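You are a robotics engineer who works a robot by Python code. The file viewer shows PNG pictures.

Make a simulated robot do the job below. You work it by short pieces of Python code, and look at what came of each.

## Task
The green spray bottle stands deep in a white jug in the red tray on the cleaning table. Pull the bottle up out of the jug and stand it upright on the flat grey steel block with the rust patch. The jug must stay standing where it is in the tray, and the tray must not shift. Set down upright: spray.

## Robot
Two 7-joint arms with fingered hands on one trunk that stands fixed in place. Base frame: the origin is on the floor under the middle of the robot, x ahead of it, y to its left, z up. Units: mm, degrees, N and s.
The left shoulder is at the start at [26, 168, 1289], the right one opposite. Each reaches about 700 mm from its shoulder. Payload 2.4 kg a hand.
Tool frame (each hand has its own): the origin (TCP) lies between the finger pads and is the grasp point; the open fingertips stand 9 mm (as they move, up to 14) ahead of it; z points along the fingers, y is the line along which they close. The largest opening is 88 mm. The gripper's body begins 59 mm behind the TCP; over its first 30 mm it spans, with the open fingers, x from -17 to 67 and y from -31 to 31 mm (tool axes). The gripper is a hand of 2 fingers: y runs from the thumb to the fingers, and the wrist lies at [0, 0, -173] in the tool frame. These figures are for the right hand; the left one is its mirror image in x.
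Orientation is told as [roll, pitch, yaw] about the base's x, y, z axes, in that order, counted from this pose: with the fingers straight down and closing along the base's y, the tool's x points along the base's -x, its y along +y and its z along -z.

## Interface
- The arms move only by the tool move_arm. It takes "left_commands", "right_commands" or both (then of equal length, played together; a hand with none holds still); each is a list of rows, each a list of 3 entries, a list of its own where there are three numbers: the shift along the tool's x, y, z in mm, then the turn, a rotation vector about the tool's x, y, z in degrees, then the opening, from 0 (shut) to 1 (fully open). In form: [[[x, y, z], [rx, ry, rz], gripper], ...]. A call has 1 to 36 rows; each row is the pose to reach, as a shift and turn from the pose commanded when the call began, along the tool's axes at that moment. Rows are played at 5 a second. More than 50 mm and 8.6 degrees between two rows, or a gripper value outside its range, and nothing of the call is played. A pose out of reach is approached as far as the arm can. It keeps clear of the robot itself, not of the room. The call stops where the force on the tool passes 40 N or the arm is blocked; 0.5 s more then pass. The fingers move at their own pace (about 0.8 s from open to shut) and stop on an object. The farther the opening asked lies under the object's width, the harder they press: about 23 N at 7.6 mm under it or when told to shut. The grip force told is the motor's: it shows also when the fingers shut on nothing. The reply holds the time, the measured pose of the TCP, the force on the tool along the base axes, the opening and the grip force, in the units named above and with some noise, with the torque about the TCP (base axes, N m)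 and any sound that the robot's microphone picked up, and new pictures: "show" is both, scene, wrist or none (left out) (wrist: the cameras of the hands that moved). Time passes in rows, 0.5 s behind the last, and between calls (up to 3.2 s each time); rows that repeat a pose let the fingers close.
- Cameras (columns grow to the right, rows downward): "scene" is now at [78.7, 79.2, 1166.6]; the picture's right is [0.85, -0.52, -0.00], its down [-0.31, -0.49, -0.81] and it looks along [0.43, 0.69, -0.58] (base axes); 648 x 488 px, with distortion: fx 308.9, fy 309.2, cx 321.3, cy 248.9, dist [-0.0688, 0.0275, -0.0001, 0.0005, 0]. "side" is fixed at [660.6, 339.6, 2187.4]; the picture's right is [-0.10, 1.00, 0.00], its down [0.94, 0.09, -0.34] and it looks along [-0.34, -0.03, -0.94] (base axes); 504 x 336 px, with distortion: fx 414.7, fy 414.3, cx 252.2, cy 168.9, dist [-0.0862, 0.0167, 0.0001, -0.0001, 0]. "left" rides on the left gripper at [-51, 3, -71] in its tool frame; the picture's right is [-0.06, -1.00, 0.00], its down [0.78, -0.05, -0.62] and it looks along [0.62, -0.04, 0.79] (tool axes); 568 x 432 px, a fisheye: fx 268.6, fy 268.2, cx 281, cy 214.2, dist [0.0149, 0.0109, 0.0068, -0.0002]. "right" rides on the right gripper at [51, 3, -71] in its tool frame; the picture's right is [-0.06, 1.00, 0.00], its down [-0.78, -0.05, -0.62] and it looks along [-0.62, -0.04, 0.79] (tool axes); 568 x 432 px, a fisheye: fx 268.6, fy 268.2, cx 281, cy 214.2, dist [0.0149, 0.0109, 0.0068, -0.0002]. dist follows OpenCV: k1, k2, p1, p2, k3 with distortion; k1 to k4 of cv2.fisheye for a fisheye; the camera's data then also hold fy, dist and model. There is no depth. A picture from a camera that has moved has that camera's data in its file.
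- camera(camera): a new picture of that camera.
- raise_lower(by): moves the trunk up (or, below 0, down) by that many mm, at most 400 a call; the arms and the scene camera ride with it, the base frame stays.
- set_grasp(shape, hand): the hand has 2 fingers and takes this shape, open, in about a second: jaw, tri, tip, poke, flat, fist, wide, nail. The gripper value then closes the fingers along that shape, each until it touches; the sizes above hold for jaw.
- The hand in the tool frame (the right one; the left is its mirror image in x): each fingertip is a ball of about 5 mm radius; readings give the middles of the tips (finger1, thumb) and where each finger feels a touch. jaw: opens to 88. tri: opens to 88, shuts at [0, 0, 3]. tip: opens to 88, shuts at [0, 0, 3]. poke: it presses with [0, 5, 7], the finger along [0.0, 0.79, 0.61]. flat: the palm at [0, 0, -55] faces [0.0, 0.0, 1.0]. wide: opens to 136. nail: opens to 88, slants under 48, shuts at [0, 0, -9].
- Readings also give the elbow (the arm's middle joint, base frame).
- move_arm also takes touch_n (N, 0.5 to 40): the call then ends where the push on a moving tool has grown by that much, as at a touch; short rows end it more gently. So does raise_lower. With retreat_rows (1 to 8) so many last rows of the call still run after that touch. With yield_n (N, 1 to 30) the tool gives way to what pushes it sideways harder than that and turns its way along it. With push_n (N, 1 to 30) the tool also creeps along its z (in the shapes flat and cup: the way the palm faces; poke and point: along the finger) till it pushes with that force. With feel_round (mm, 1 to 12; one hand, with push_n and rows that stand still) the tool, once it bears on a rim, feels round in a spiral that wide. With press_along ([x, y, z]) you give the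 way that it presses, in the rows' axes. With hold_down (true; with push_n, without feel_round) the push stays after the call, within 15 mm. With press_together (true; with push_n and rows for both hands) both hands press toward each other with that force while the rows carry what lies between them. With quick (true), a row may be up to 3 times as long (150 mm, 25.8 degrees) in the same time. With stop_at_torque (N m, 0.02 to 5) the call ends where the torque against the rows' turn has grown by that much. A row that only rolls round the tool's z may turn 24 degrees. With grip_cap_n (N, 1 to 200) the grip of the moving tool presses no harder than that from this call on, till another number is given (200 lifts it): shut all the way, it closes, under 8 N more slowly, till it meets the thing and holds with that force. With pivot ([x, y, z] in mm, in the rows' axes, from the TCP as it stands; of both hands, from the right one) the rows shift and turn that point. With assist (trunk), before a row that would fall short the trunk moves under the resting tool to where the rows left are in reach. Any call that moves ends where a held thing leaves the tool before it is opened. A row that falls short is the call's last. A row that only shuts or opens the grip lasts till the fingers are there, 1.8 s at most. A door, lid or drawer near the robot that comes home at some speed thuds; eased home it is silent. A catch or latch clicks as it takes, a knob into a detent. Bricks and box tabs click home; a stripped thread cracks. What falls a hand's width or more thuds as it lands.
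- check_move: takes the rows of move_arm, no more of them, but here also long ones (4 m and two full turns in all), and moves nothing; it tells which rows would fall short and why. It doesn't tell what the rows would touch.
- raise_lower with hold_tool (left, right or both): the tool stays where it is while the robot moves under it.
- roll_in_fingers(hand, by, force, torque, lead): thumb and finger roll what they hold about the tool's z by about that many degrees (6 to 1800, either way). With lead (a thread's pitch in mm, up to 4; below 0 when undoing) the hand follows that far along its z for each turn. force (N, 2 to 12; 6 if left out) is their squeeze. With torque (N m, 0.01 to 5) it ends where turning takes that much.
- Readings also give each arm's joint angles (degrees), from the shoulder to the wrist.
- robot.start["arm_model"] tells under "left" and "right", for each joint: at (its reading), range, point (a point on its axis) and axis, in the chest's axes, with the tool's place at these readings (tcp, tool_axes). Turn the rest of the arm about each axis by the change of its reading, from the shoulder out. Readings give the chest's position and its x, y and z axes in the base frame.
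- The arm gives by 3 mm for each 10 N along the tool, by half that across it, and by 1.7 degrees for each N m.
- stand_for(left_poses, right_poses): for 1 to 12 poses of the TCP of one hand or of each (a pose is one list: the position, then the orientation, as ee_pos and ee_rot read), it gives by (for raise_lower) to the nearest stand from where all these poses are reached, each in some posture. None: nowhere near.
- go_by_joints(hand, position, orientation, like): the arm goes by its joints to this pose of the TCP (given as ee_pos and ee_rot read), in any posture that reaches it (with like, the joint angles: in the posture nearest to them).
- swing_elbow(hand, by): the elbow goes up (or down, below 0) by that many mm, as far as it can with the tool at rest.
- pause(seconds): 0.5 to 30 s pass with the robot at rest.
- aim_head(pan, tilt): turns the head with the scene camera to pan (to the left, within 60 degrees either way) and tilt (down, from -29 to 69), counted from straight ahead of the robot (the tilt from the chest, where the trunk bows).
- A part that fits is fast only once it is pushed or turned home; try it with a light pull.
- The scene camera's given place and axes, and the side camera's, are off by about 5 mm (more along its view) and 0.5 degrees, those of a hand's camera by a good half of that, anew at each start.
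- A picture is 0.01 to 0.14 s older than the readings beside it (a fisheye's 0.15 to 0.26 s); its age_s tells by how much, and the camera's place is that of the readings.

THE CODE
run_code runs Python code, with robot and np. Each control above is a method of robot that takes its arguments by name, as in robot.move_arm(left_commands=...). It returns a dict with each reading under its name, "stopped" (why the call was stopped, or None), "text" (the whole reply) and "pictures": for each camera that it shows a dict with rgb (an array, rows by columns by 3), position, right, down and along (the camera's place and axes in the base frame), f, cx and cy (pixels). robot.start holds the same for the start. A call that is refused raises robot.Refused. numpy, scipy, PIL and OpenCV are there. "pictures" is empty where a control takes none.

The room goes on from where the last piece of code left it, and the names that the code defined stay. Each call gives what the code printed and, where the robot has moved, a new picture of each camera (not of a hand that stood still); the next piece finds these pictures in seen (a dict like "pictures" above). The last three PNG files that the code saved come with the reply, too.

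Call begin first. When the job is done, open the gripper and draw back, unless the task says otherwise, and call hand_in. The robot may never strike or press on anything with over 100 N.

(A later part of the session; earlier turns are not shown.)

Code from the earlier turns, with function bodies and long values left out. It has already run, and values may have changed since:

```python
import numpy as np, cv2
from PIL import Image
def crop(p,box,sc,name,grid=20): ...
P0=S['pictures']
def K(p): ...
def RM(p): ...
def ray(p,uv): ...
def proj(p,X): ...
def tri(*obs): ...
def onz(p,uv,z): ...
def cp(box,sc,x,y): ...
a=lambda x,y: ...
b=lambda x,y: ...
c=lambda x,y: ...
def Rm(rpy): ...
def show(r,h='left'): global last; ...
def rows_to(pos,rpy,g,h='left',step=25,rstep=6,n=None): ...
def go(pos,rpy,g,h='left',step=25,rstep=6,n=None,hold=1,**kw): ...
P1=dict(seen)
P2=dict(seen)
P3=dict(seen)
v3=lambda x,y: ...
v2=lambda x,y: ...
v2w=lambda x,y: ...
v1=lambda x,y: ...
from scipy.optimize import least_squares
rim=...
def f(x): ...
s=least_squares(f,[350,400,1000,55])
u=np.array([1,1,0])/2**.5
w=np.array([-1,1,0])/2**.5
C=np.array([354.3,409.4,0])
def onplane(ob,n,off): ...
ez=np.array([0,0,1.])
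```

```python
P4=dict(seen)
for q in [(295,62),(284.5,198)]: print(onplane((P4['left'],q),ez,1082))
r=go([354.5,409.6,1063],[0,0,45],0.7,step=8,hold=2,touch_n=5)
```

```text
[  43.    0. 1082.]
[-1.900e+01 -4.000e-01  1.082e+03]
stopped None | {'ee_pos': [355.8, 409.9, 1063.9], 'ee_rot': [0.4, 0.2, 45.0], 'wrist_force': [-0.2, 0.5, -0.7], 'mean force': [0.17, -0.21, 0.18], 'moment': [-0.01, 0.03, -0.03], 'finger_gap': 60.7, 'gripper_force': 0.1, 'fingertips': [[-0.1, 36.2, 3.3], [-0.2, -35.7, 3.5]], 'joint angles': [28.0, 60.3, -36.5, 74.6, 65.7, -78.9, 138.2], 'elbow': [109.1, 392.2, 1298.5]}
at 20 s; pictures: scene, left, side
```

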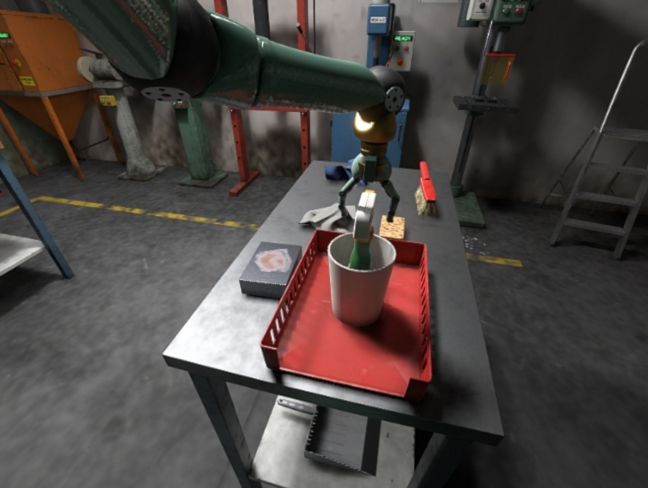

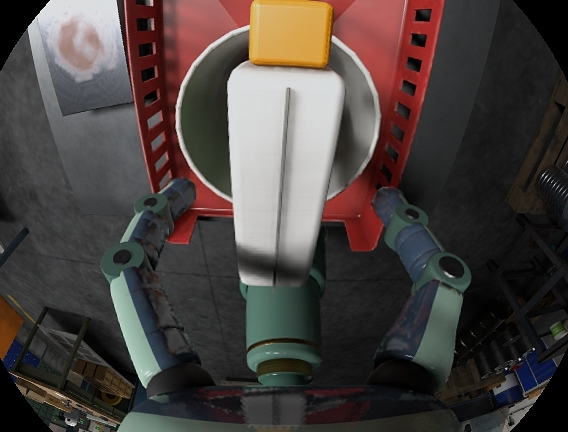

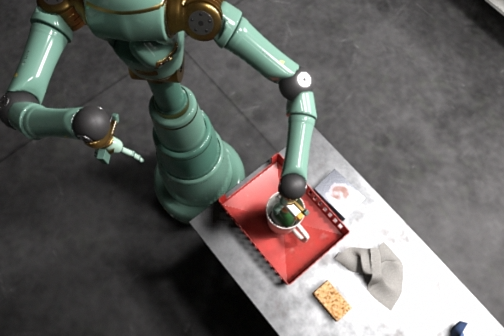

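```python
P5=dict(seen)
Z=[0,0,0]
sh=[0.5,0.6,0]
r=robot.move_arm(left_commands=[[sh,Z,g] for g in (0.6,0.5,0.42,0.36,0.31,0.27,0.23,0.18,0.1,0,0,0,0)]); show(r); print(r['text'])
GR=r
```

```text
stopped None | {'ee_pos': [354.6, 409.7, 1063.6], 'ee_rot': [0.4, 0.2, 45.2], 'wrist_force': [-0.1, 0.6, 0.0], 'mean force': [-0.08, 0.24, 0.06], 'moment': [0.01, 0.0, 0.01], 'finger_gap': 22.9, 'gripper_force': 23.1, 'fingertips': [[-0.3, 14.7, 1.8], [0.1, -14.0, 1.9]], 'touch': [[0.2, 12.7, 2.3], [-0.4, -10.4, 2.2]], 'joint angles': [27.8, 60.5, -36.4, 74.8, 65.8, -78.8, 138.2], 'elbow': [110.2, 396.4, 1300.2]}
t: 23.5
left_ee_pos: [354.6, 409.7, 1063.6]
left_ee_rot: [0.4, 0.2, 45.2]
left_wrist_force: [-0.1, 0.6, 0.0]
left_mean force: [-0.08, 0.24, 0.06]
left_moment: [0.01, 0.0, 0.01]
left_finger_gap: 22.9
left_gripper_force: 23.1
left_shape: jaw
left_fingertips: [[-0.3, 14.7, 1.8], [0.1, -14.0, 1.9]]
left_touch: [[0.2, 12.7, 2.3], [-0.4, -10.4, 2.2]]
left_joint angles: [27.8, 60.5, -36.4, 74.8, 65.8, -78.8, 138.2]
left_elbow: [110.2, 396.4, 1300.2]
right_ee_pos: [357.7, 13.3, 1326.8]
right_ee_rot: [-0.2, 0.1, -0.1]
right_wrist_force: [0.1, 0.1, 0.1]
right_mean force: [-0.07, 0.03, -0.17]
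right_moment: [0.0, 0.0, -0.02]
right_finger_gap: 88.0
right_gripper_force: 0.1
right_shape: jaw
right_fingertips: [[-0.4, 48.7, 3.5], [0.1, -49.6, 3.9]]
right_joint angles: [82.6, 13.6, -63.3, 97.1, 84.9, -115.5, -9.5]
right_elbow: [289.0, -206.6, 1397.1]
left joints allow a turn about the tool's z of: [310.0, -110.0]
trunk travel left (down, up): [-648.0, 202.0]
chest position: [5.9, 2.1, 1418.7]
chest axes: [[1.0, 0.0, -0.009], [0.0, 1.0, -0.0017], [0.009, 0.0017, 1.0]]
head pan, tilt: [58.3, 35.3]
at 24 s; pictures: scene, left, side
```

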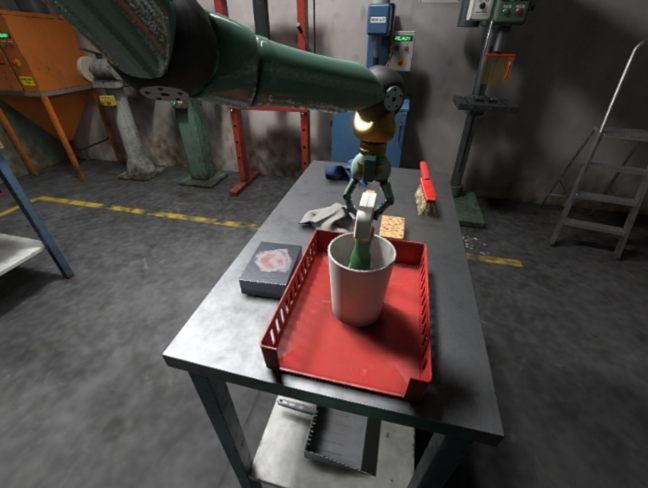

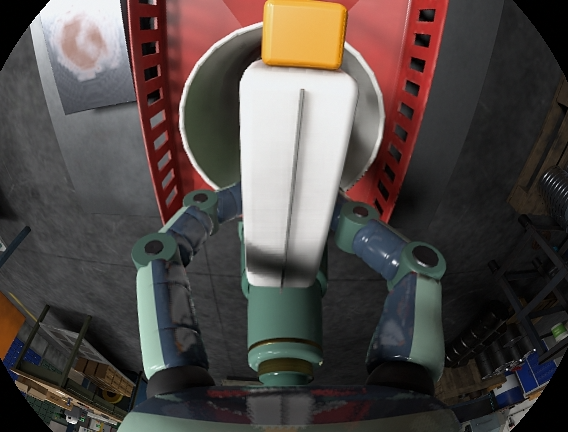

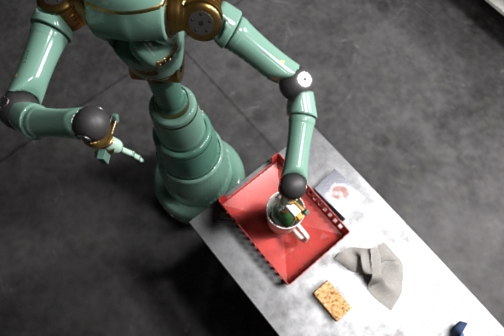

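```python
P6=dict(seen)
r=go([354.5,409.6,1084],[0.4,0.2,45.2],0,step=2.5,hold=4)
```

```text
stopped None | {'ee_pos': [352.5, 410.3, 1083.4], 'ee_rot': [0.4, 0.2, 45.1], 'wrist_force': [-0.1, -1.0, -6.0], 'mean force': [-0.12, -0.21, -5.16], 'moment': [0.04, 0.04, -0.02], 'finger_gap': 22.8, 'gripper_force': 22.6, 'fingertips': [[-0.3, 14.7, 1.8], [0.1, -14.0, 1.9]], 'touch': [[-0.7, 12.9, 1.7], [0.6, -10.8, 1.4]], 'joint angles': [27.9, 63.0, -35.2, 78.6, 67.2, -81.2, 139.8], 'elbow': [104.5, 401.5, 1312.4]}
at 26 s; pictures: scene, left, side
```

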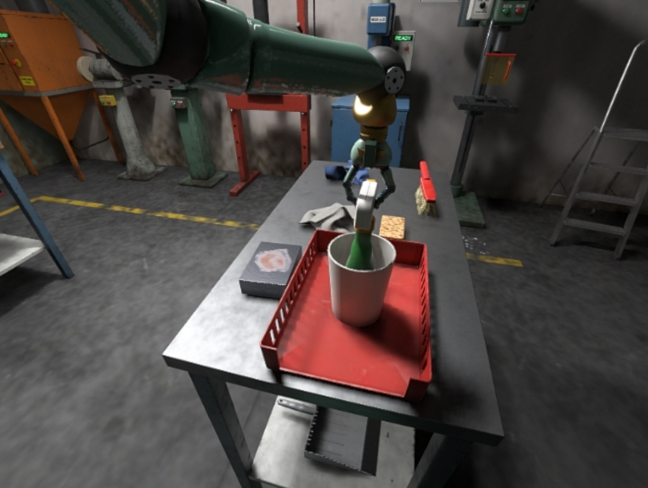

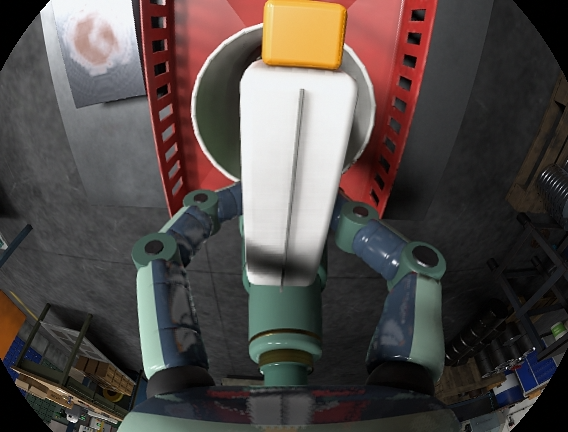

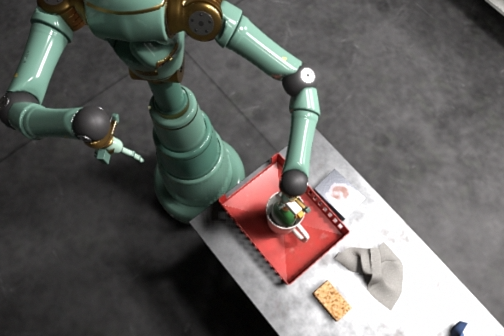

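```python
r=go([354.3,409.6,1150],[0.4,0.2,45.2],0,step=5,hold=2,touch_n=4)
if r['stopped'] is None and r['left_finger_gap']>20:
    r=go([354.3,409.6,1240],[0.4,0.2,45.2],0,step=5,hold=3,touch_n=4)
```

```text
stopped None | {'ee_pos': [355.8, 409.4, 1150.9], 'ee_rot': [0.3, 0.3, 45.1], 'wrist_force': [-0.4, -0.6, -5.5], 'mean force': [0.01, -0.27, -5.3], 'moment': [0.02, -0.01, -0.02], 'finger_gap': 22.7, 'gripper_force': 22.9, 'fingertips': [[-0.3, 14.7, 1.8], [0.1, -14.0, 1.9]], 'touch': [[0.0, 14.1, 2.3], [0.0, -11.2, 2.0]], 'joint angles': [32.1, 67.8, -32.0, 85.8, 71.0, -90.5, 142.6], 'elbow': [103.1, 415.8, 1332.0]}
stopped None | {'ee_pos': [354.3, 408.5, 1239.0], 'ee_rot': [0.4, 0.2, 45.1], 'wrist_force': [0.0, 0.2, -4.6], 'mean force': [-0.14, 0.08, -5.23], 'moment': [0.02, -0.01, -0.01], 'finger_gap': 22.7, 'gripper_force': 22.3, 'fingertips': [[-0.3, 14.7, 1.8], [0.1, -14.0, 1.9]], 'touch': [[0.0, 12.5, 2.1], [0.9, -11.8, 2.6]], 'joint angles': [41.6, 70.9, -28.1, 90.3, 75.2, -104.6, 144.4], 'elbow': [106.4, 417.2, 1359.7]}
at 34 s; pictures: scene, left, side
```

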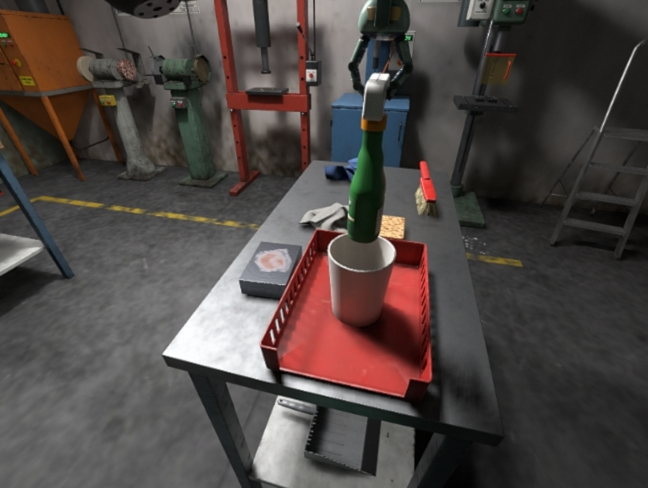

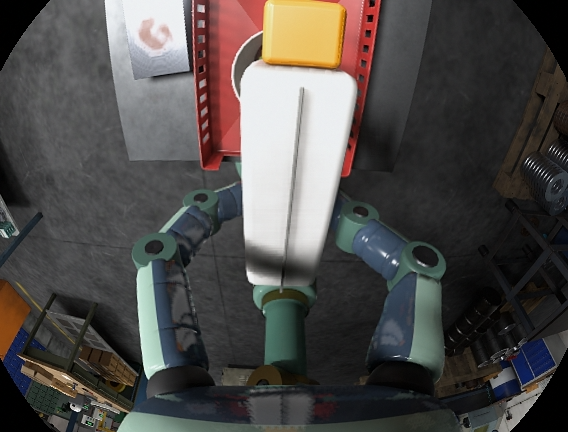

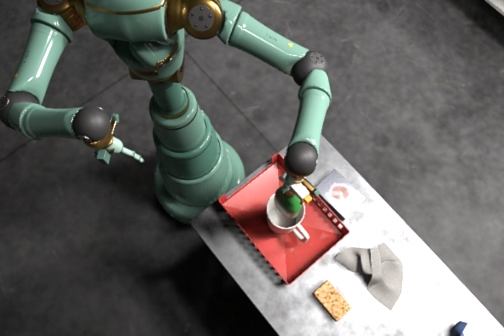

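```python
P7=dict(seen)
crop(P7['scene'],(310,60,430,290),5,'a.png',10)
print('bottom near edge',onplane((P7['scene'],(363,242)),u,-38))
print('rim near edge',onplane((P7['scene'],(361,272)),u,-57))
print(robot.check_move(left_commands=rows_to([255.6,588.7,1240],[0.4,0.2,47],0))['text'])
```

```text
bottom near edge [ -38.    -9.8 1034.8]
rim near edge [-57.  -12.4 991.9]
every row is in reach
left fingertips at the last pose, as now bent (base frame): [[244.0, 599.0, 1238.0], [265.0, 579.0, 1238.0]]
at 34 s; pictures: scene, side, a.png
```

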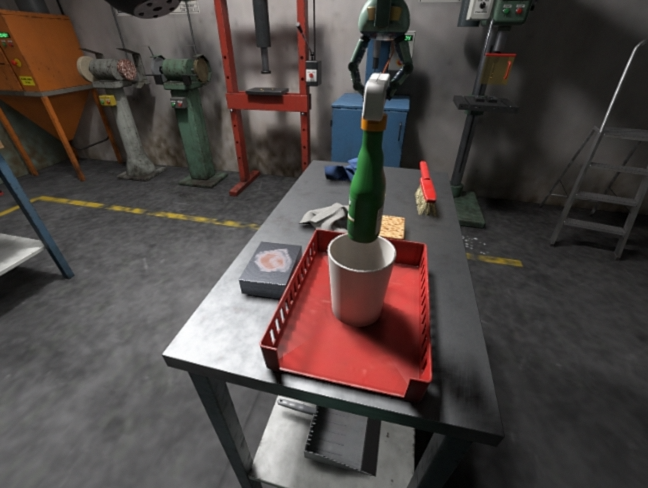

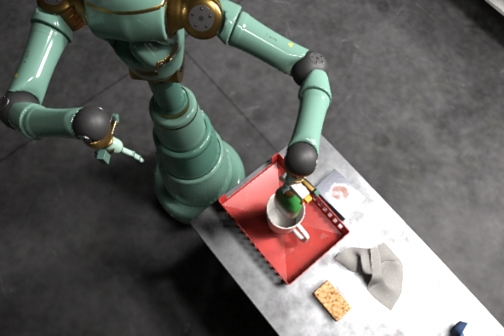

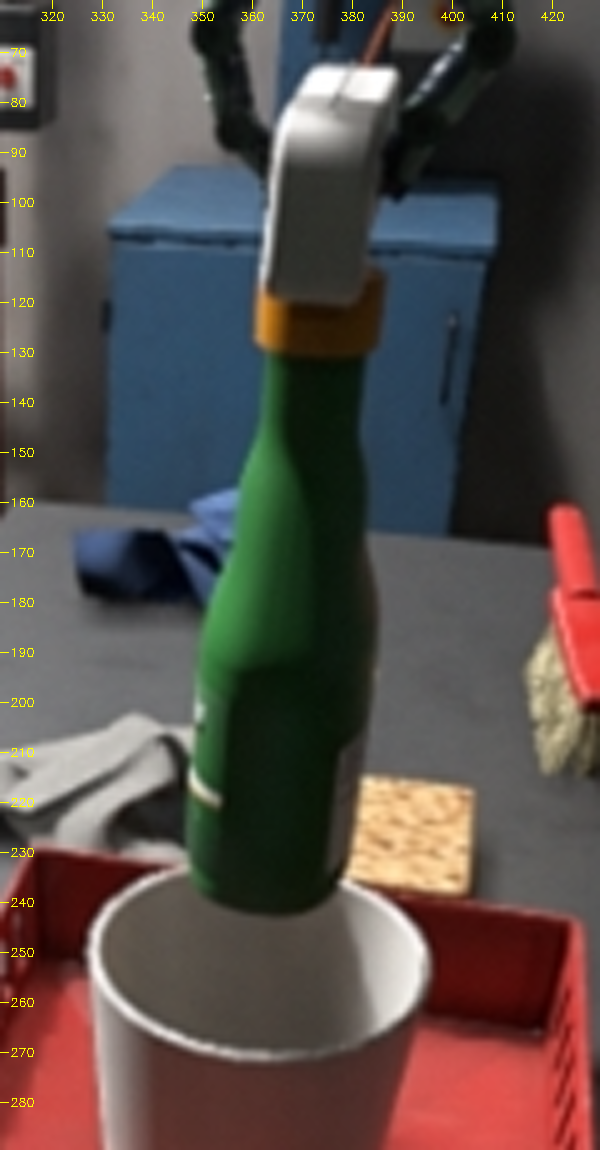

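```python
r=go([255.6,588.7,1240],[0.4,0.2,47],0,step=8,hold=2)
if r['stopped'] is None and r['left_finger_gap']>20:
    r=go([255.6,588.7,1122],[0.4,0.2,47],0,step=5,hold=3,touch_n=4)
P8=robot.camera(camera='scene')['pictures']
crop(P8['scene'],(210,120,350,310),5,'a.png',10)
```

```text
stopped None | {'ee_pos': [255.8, 589.4, 1240.6], 'ee_rot': [0.3, 0.3, 47.0], 'wrist_force': [0.1, -0.1, -5.0], 'mean force': [-0.08, -0.08, -5.28], 'moment': [-0.03, -0.01, -0.02], 'finger_gap': 22.7, 'gripper_force': 23.4, 'fingertips': [[-0.3, 14.7, 1.8], [0.1, -14.0, 1.9]], 'touch': [[-0.1, 12.5, 1.9], [-0.1, -10.5, 1.5]], 'joint angles': [25.9, 90.4, -27.2, 60.9, 90.8, -88.8, 107.7], 'elbow': [48.1, 438.4, 1420.1]}
stopped None | {'ee_pos': [255.6, 587.6, 1122.2], 'ee_rot': [0.3, 0.3, 47.0], 'wrist_force': [-0.4, 0.4, -4.9], 'mean force': [0.07, -0.17, -5.16], 'moment': [-0.05, 0.02, 0.0], 'finger_gap': 22.7, 'gripper_force': 23.5, 'fingertips': [[-0.3, 14.7, 1.8], [0.1, -14.0, 1.9]], 'touch': [[0.1, 13.3, 1.9], [-0.6, -11.1, 2.2]], 'joint angles': [20.2, 78.7, -31.5, 51.8, 88.1, -74.6, 104.0], 'elbow': [67.9, 428.9, 1363.4]}
at 46 s; pictures: scene, left, side, a.png
```

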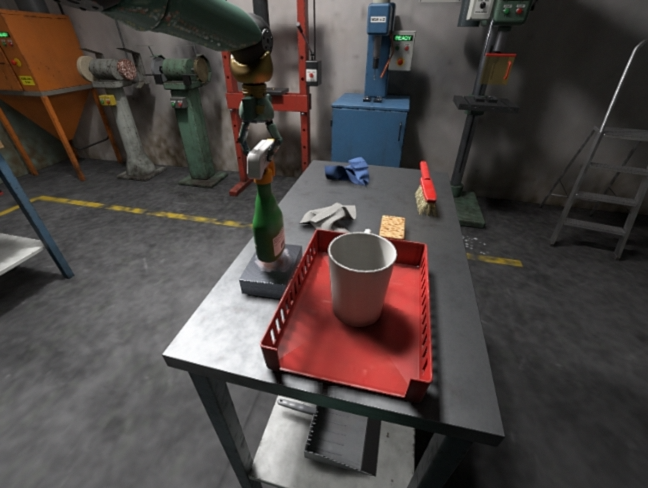

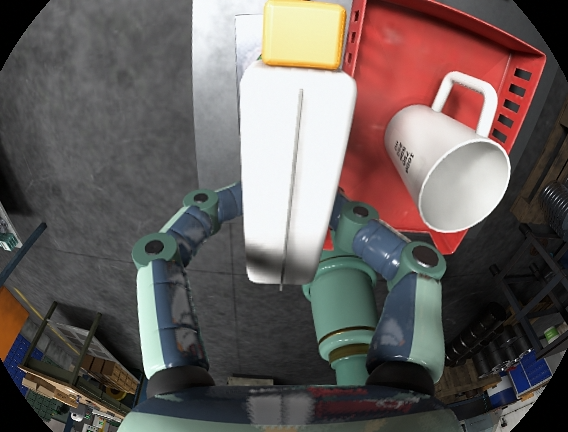

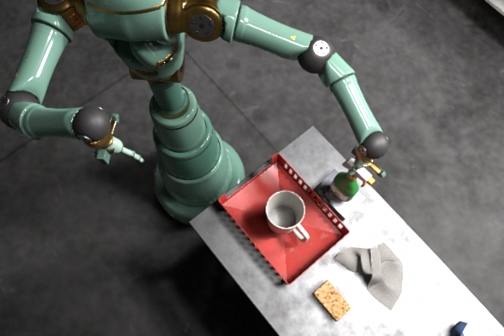

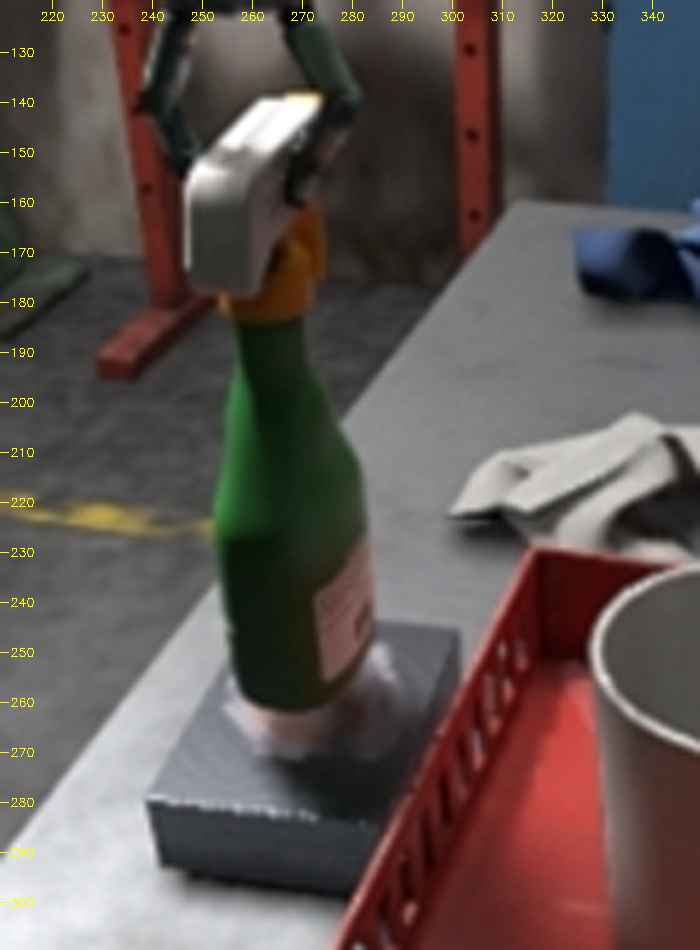

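```python
r=go([255.6,588.7,1102],[0.3,0.2,47],0,step=3,hold=0,touch_n=3)
if r['stopped'] is None:
    r=go([255.6,588.7,1082],[0.3,0.2,47],0,step=1,hold=0,touch_n=3.5)
r=robot.pause(seconds=1); show(r)
```

```text
stopped None | {'ee_pos': [254.8, 589.4, 1101.3], 'ee_rot': [0.4, -0.1, 47.0], 'wrist_force': [0.1, 0.0, -5.7], 'moment': [-0.02, -0.01, 0.0], 'finger_gap': 22.7, 'gripper_force': 22.9, 'fingertips': [[-0.3, 14.7, 1.8], [0.1, -14.0, 1.9]], 'touch': [[0.0, 12.2, 2.3], [0.0, -12.0, 2.1]], 'joint angles': [20.9, 75.4, -31.8, 48.1, 86.1, -72.8, 102.2], 'elbow': [72.8, 424.8, 1352.5]}
stopped stopped in row 8 (left hand): the force on the tool changed by as much as was asked; the commanded pose now lies on the row's line, as far along as the tool got | {'ee_pos': [255.7, 588.8, 1096.1], 'ee_rot': [0.4, -0.1, 47.0], 'wrist_force': [1.1, -0.3, -2.9], 'moment': [-0.03, -0.01, 0.01], 'finger_gap': 22.7, 'gripper_force': 23.1, 'fingertips': [[-0.3, 14.7, 1.8], [0.1, -14.0, 1.9]], 'touch': [[0.1, 12.7, 1.7], [-0.5, -11.4, 2.8]], 'joint angles': [21.5, 74.4, -31.8, 46.9, 85.4, -72.7, 101.7], 'elbow': [74.9, 421.6, 1343.5]}
stopped None | {'ee_pos': [255.7, 588.8, 1096.1], 'ee_rot': [0.4, -0.1, 47.0], 'wrist_force': [-0.4, 0.7, -4.0], 'mean force': [0.06, 0.26, -3.53], 'moment': [-0.01, -0.01, 0.01], 'finger_gap': 22.7, 'gripper_force': 22.1, 'fingertips': [[-0.3, 14.7, 1.8], [0.1, -14.0, 1.9]], 'touch': [[0.5, 13.6, 2.2], [-0.3, -11.5, 1.8]], 'joint angles': [21.5, 74.4, -31.8, 46.9, 85.4, -72.7, 101.7], 'elbow': [75.4, 424.5, 1349.4]}
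at 52 s; pictures: scene, left, side
```

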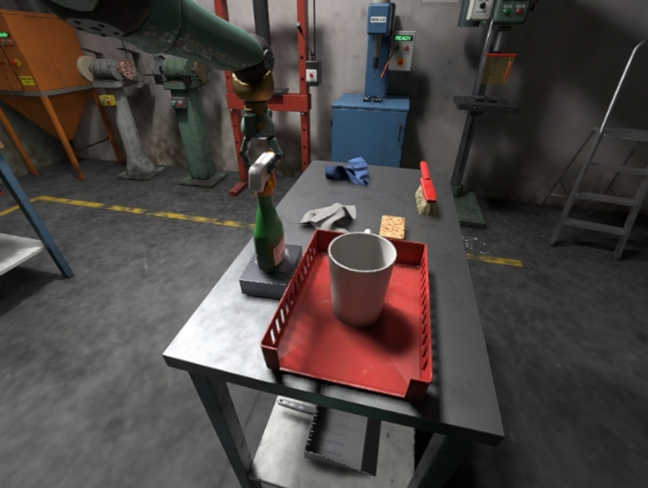

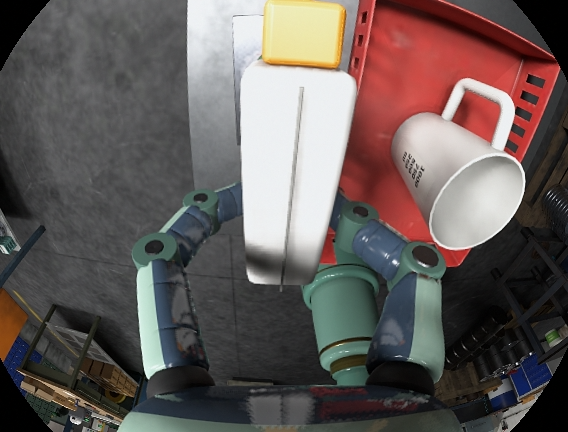

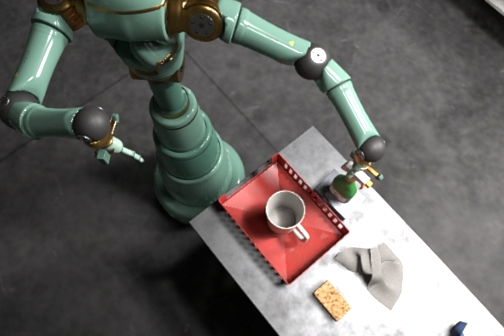

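```python
for i in range(4):
    r=robot.move_arm(left_commands=[[[0,0,0.5],Z,0],[[0,0,1.0],Z,0]]+[[[0,0,1.0],Z,0]]*4); show(r)
    if r['left_mean force'][2]>-0.8: break
```

```text
stopped None | {'ee_pos': [255.4, 588.9, 1095.9], 'ee_rot': [0.4, -0.1, 47.0], 'wrist_force': [-0.2, 0.0, -2.7], 'mean force': [0.21, 0.25, -2.14], 'moment': [-0.02, 0.02, -0.01], 'finger_gap': 22.7, 'gripper_force': 23.3, 'fingertips': [[-0.3, 14.7, 1.8], [0.1, -14.0, 1.9]], 'touch': [[-0.7, 12.5, 2.7], [-0.1, -11.0, 2.0]], 'joint angles': [21.5, 74.4, -31.8, 46.8, 85.4, -72.7, 101.6], 'elbow': [77.3, 422.0, 1348.7]}
stopped None | {'ee_pos': [255.5, 588.9, 1096.3], 'ee_rot': [0.4, -0.1, 47.0], 'wrist_force': [0.7, 1.2, 2.1], 'mean force': [0.34, 0.69, 0.75], 'moment': [0.0, -0.02, 0.0], 'finger_gap': 22.7, 'gripper_force': 23.2, 'fingertips': [[-0.3, 14.7, 1.8], [0.1, -14.0, 1.9]], 'touch': [[0.9, 12.6, 1.9], [-0.5, -10.9, 1.8]], 'joint angles': [21.8, 74.2, -31.9, 46.5, 85.2, -72.7, 101.4], 'elbow': [75.3, 425.9, 1347.5]}
at 54 s; pictures: scene, side
```

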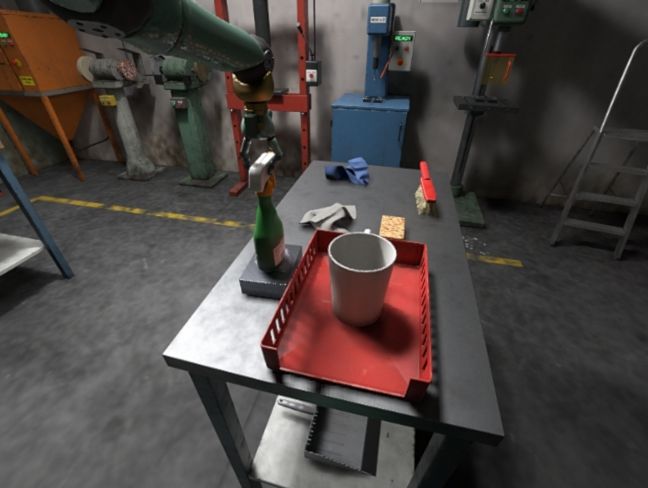

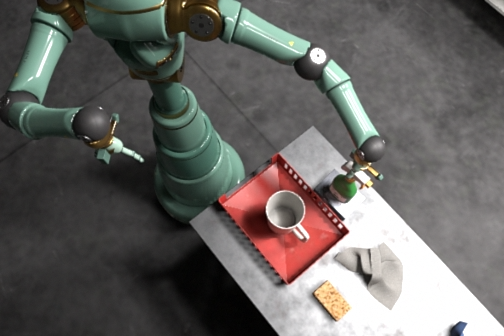

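```python
r=robot.move_arm(left_commands=[[Z,Z,g] for g in (0.1,0.18,0.22,0.26,0.3,0.35,0.42,0.5,0.6,0.7,0.8,0.8,0.8)]); show(r); print([k for k in r if 'sound' in k])
```

```text
stopped None | {'ee_pos': [255.1, 588.4, 1097.2], 'ee_rot': [0.4, -0.1, 47.0], 'wrist_force': [0.5, -0.4, 0.0], 'mean force': [0.08, 0.06, -0.61], 'moment': [-0.02, 0.03, 0.01], 'finger_gap': 71.4, 'gripper_force': 0.1, 'fingertips': [[-0.3, 39.6, 4.0], [0.7, -41.0, 3.0]], 'joint angles': [21.1, 74.6, -31.7, 47.1, 85.6, -72.6, 101.7], 'elbow': [73.3, 427.3, 1348.1]}
[]
at 60 s; pictures: scene, left, side
```

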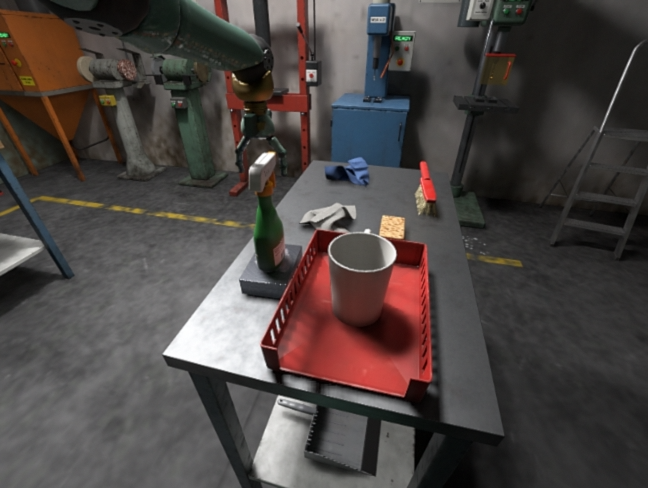

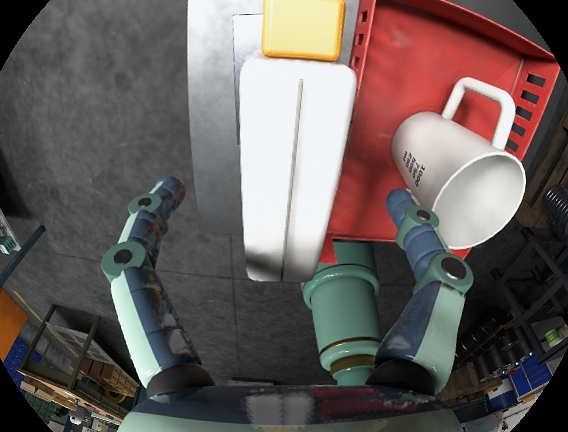

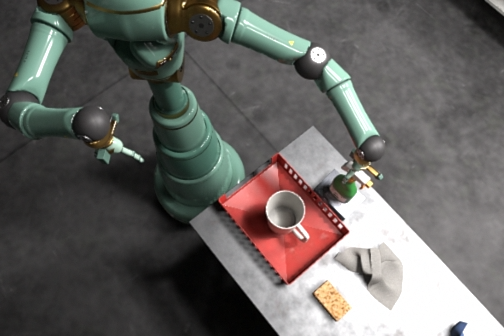

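```python
r=go([255.6,588.7,1230],[0,0,47],0.8,step=10,hold=1)
r=go([320,420,1280],[0,0,20],1,step=20,hold=2)
r=robot.pause(seconds=2)
E={k:robot.camera(camera=k)['pictures'][k] for k in ('scene','side','left')}
crop(E['scene'],(210,130,450,410),4,'a.png',0)
def pair(a,b,box,sc,name):
    x0,y0,x1,y1=box
    A=a['rgb'][y0:y1,x0:x1];B=b['rgb'][y0:y1,x0:x1]
    D=np.clip(np.abs(A.astype(int)-B)*3,0,255).astype(np.uint8)
    Image.fromarray(cv2.resize(np.hstack([A,B,D]),None,fx=sc,fy=sc,interpolation=cv2.INTER_CUBIC)).save(name)
pair(P1['side'],E['side'],(210,140,380,300),3,'b.png')
pair(P1['scene'],E['scene'],(220,140,450,410),2,'c.png')
```

```text
stopped None | {'ee_pos': [257.2, 588.3, 1226.7], 'ee_rot': [0.0, -0.3, 47.0], 'wrist_force': [-0.4, 1.0, 0.7], 'moment': [-0.02, 0.01, -0.02], 'finger_gap': 71.4, 'gripper_force': 0.1, 'fingertips': [[-0.3, 39.6, 4.0], [0.7, -41.0, 3.0]], 'joint angles': [23.3, 89.3, -26.2, 59.8, 91.1, -86.5, 107.1], 'elbow': [50.2, 435.7, 1415.1]}
stopped None | {'ee_pos': [317.0, 423.3, 1281.0], 'ee_rot': [-0.1, 0.2, 20.3], 'wrist_force': [0.8, -0.2, 0.1], 'mean force': [-0.02, 0.01, -0.15], 'moment': [-0.04, -0.02, 0.01], 'finger_gap': 87.7, 'gripper_force': 0.2, 'fingertips': [[0.1, 49.0, 4.0], [0.0, -50.6, 2.9]], 'joint angles': [33.5, 80.5, -18.0, 96.3, 83.6, -106.2, 119.9], 'elbow': [71.8, 429.3, 1388.7]}
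at 69 s; pictures: scene, left, side, a.png, b.png, c.png
```

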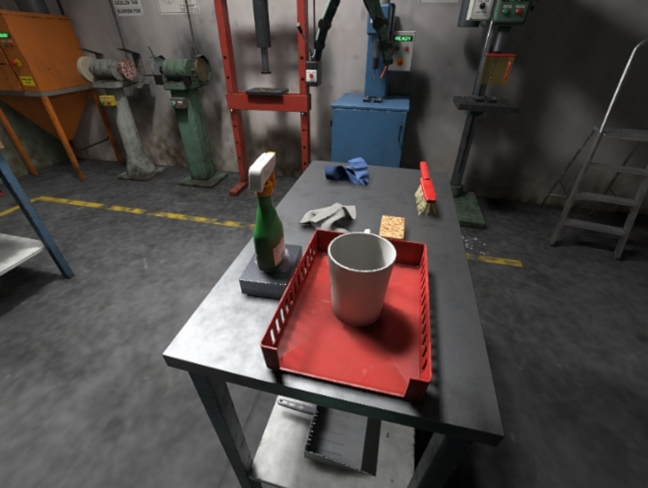

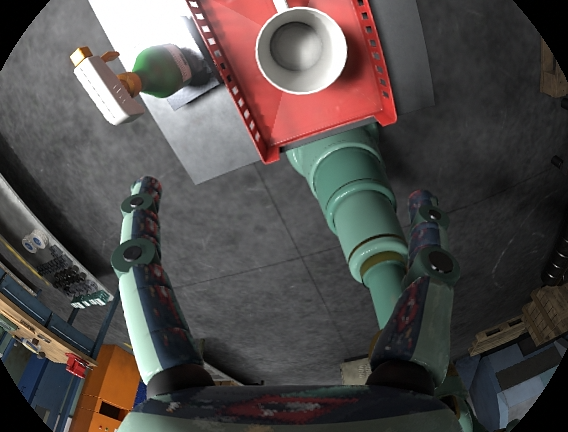

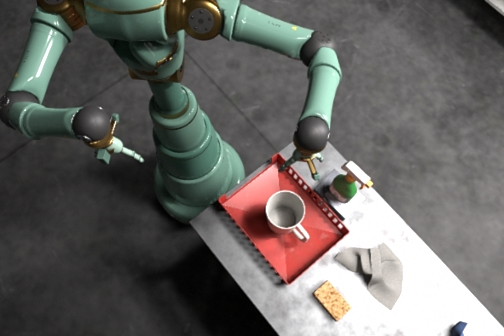

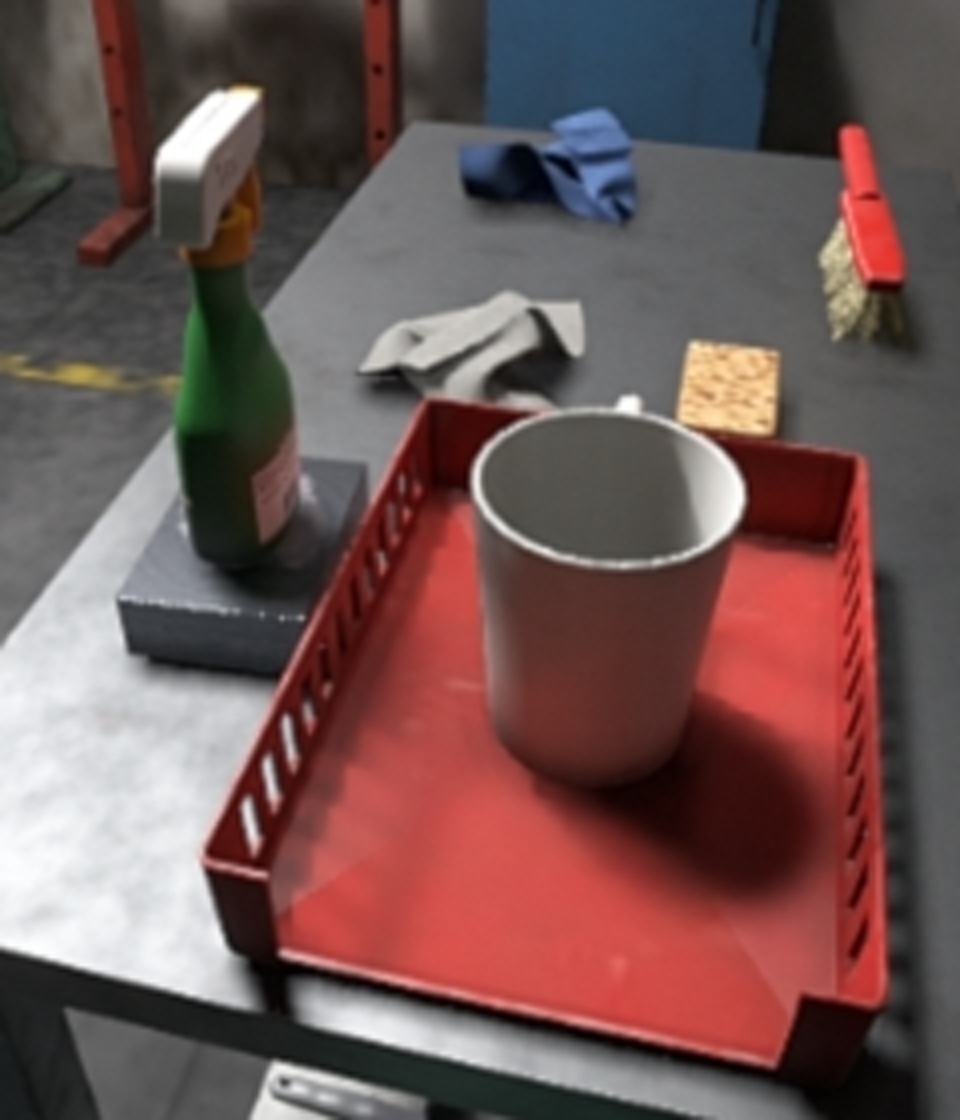

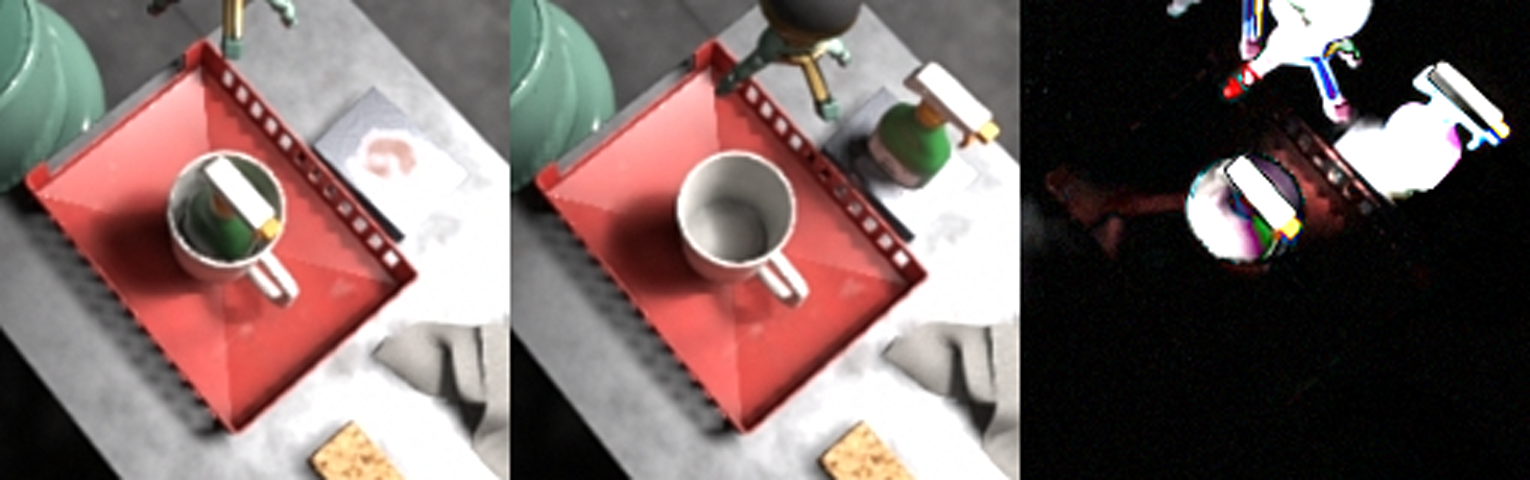

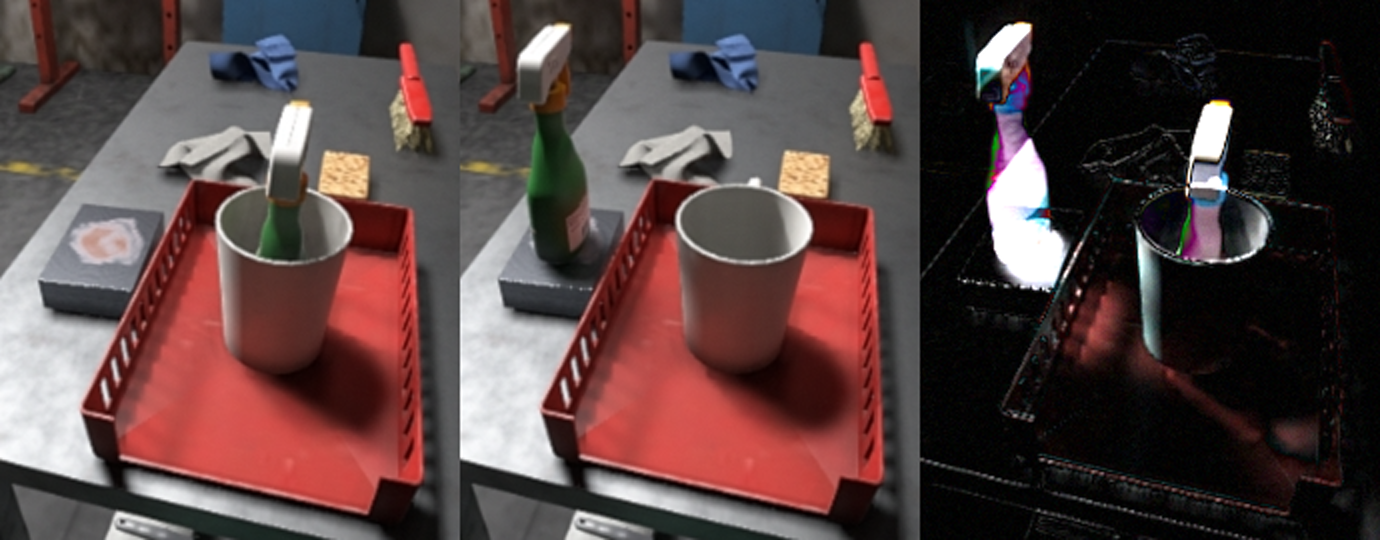

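Request:
hand_in()

```text
Handed in.
```

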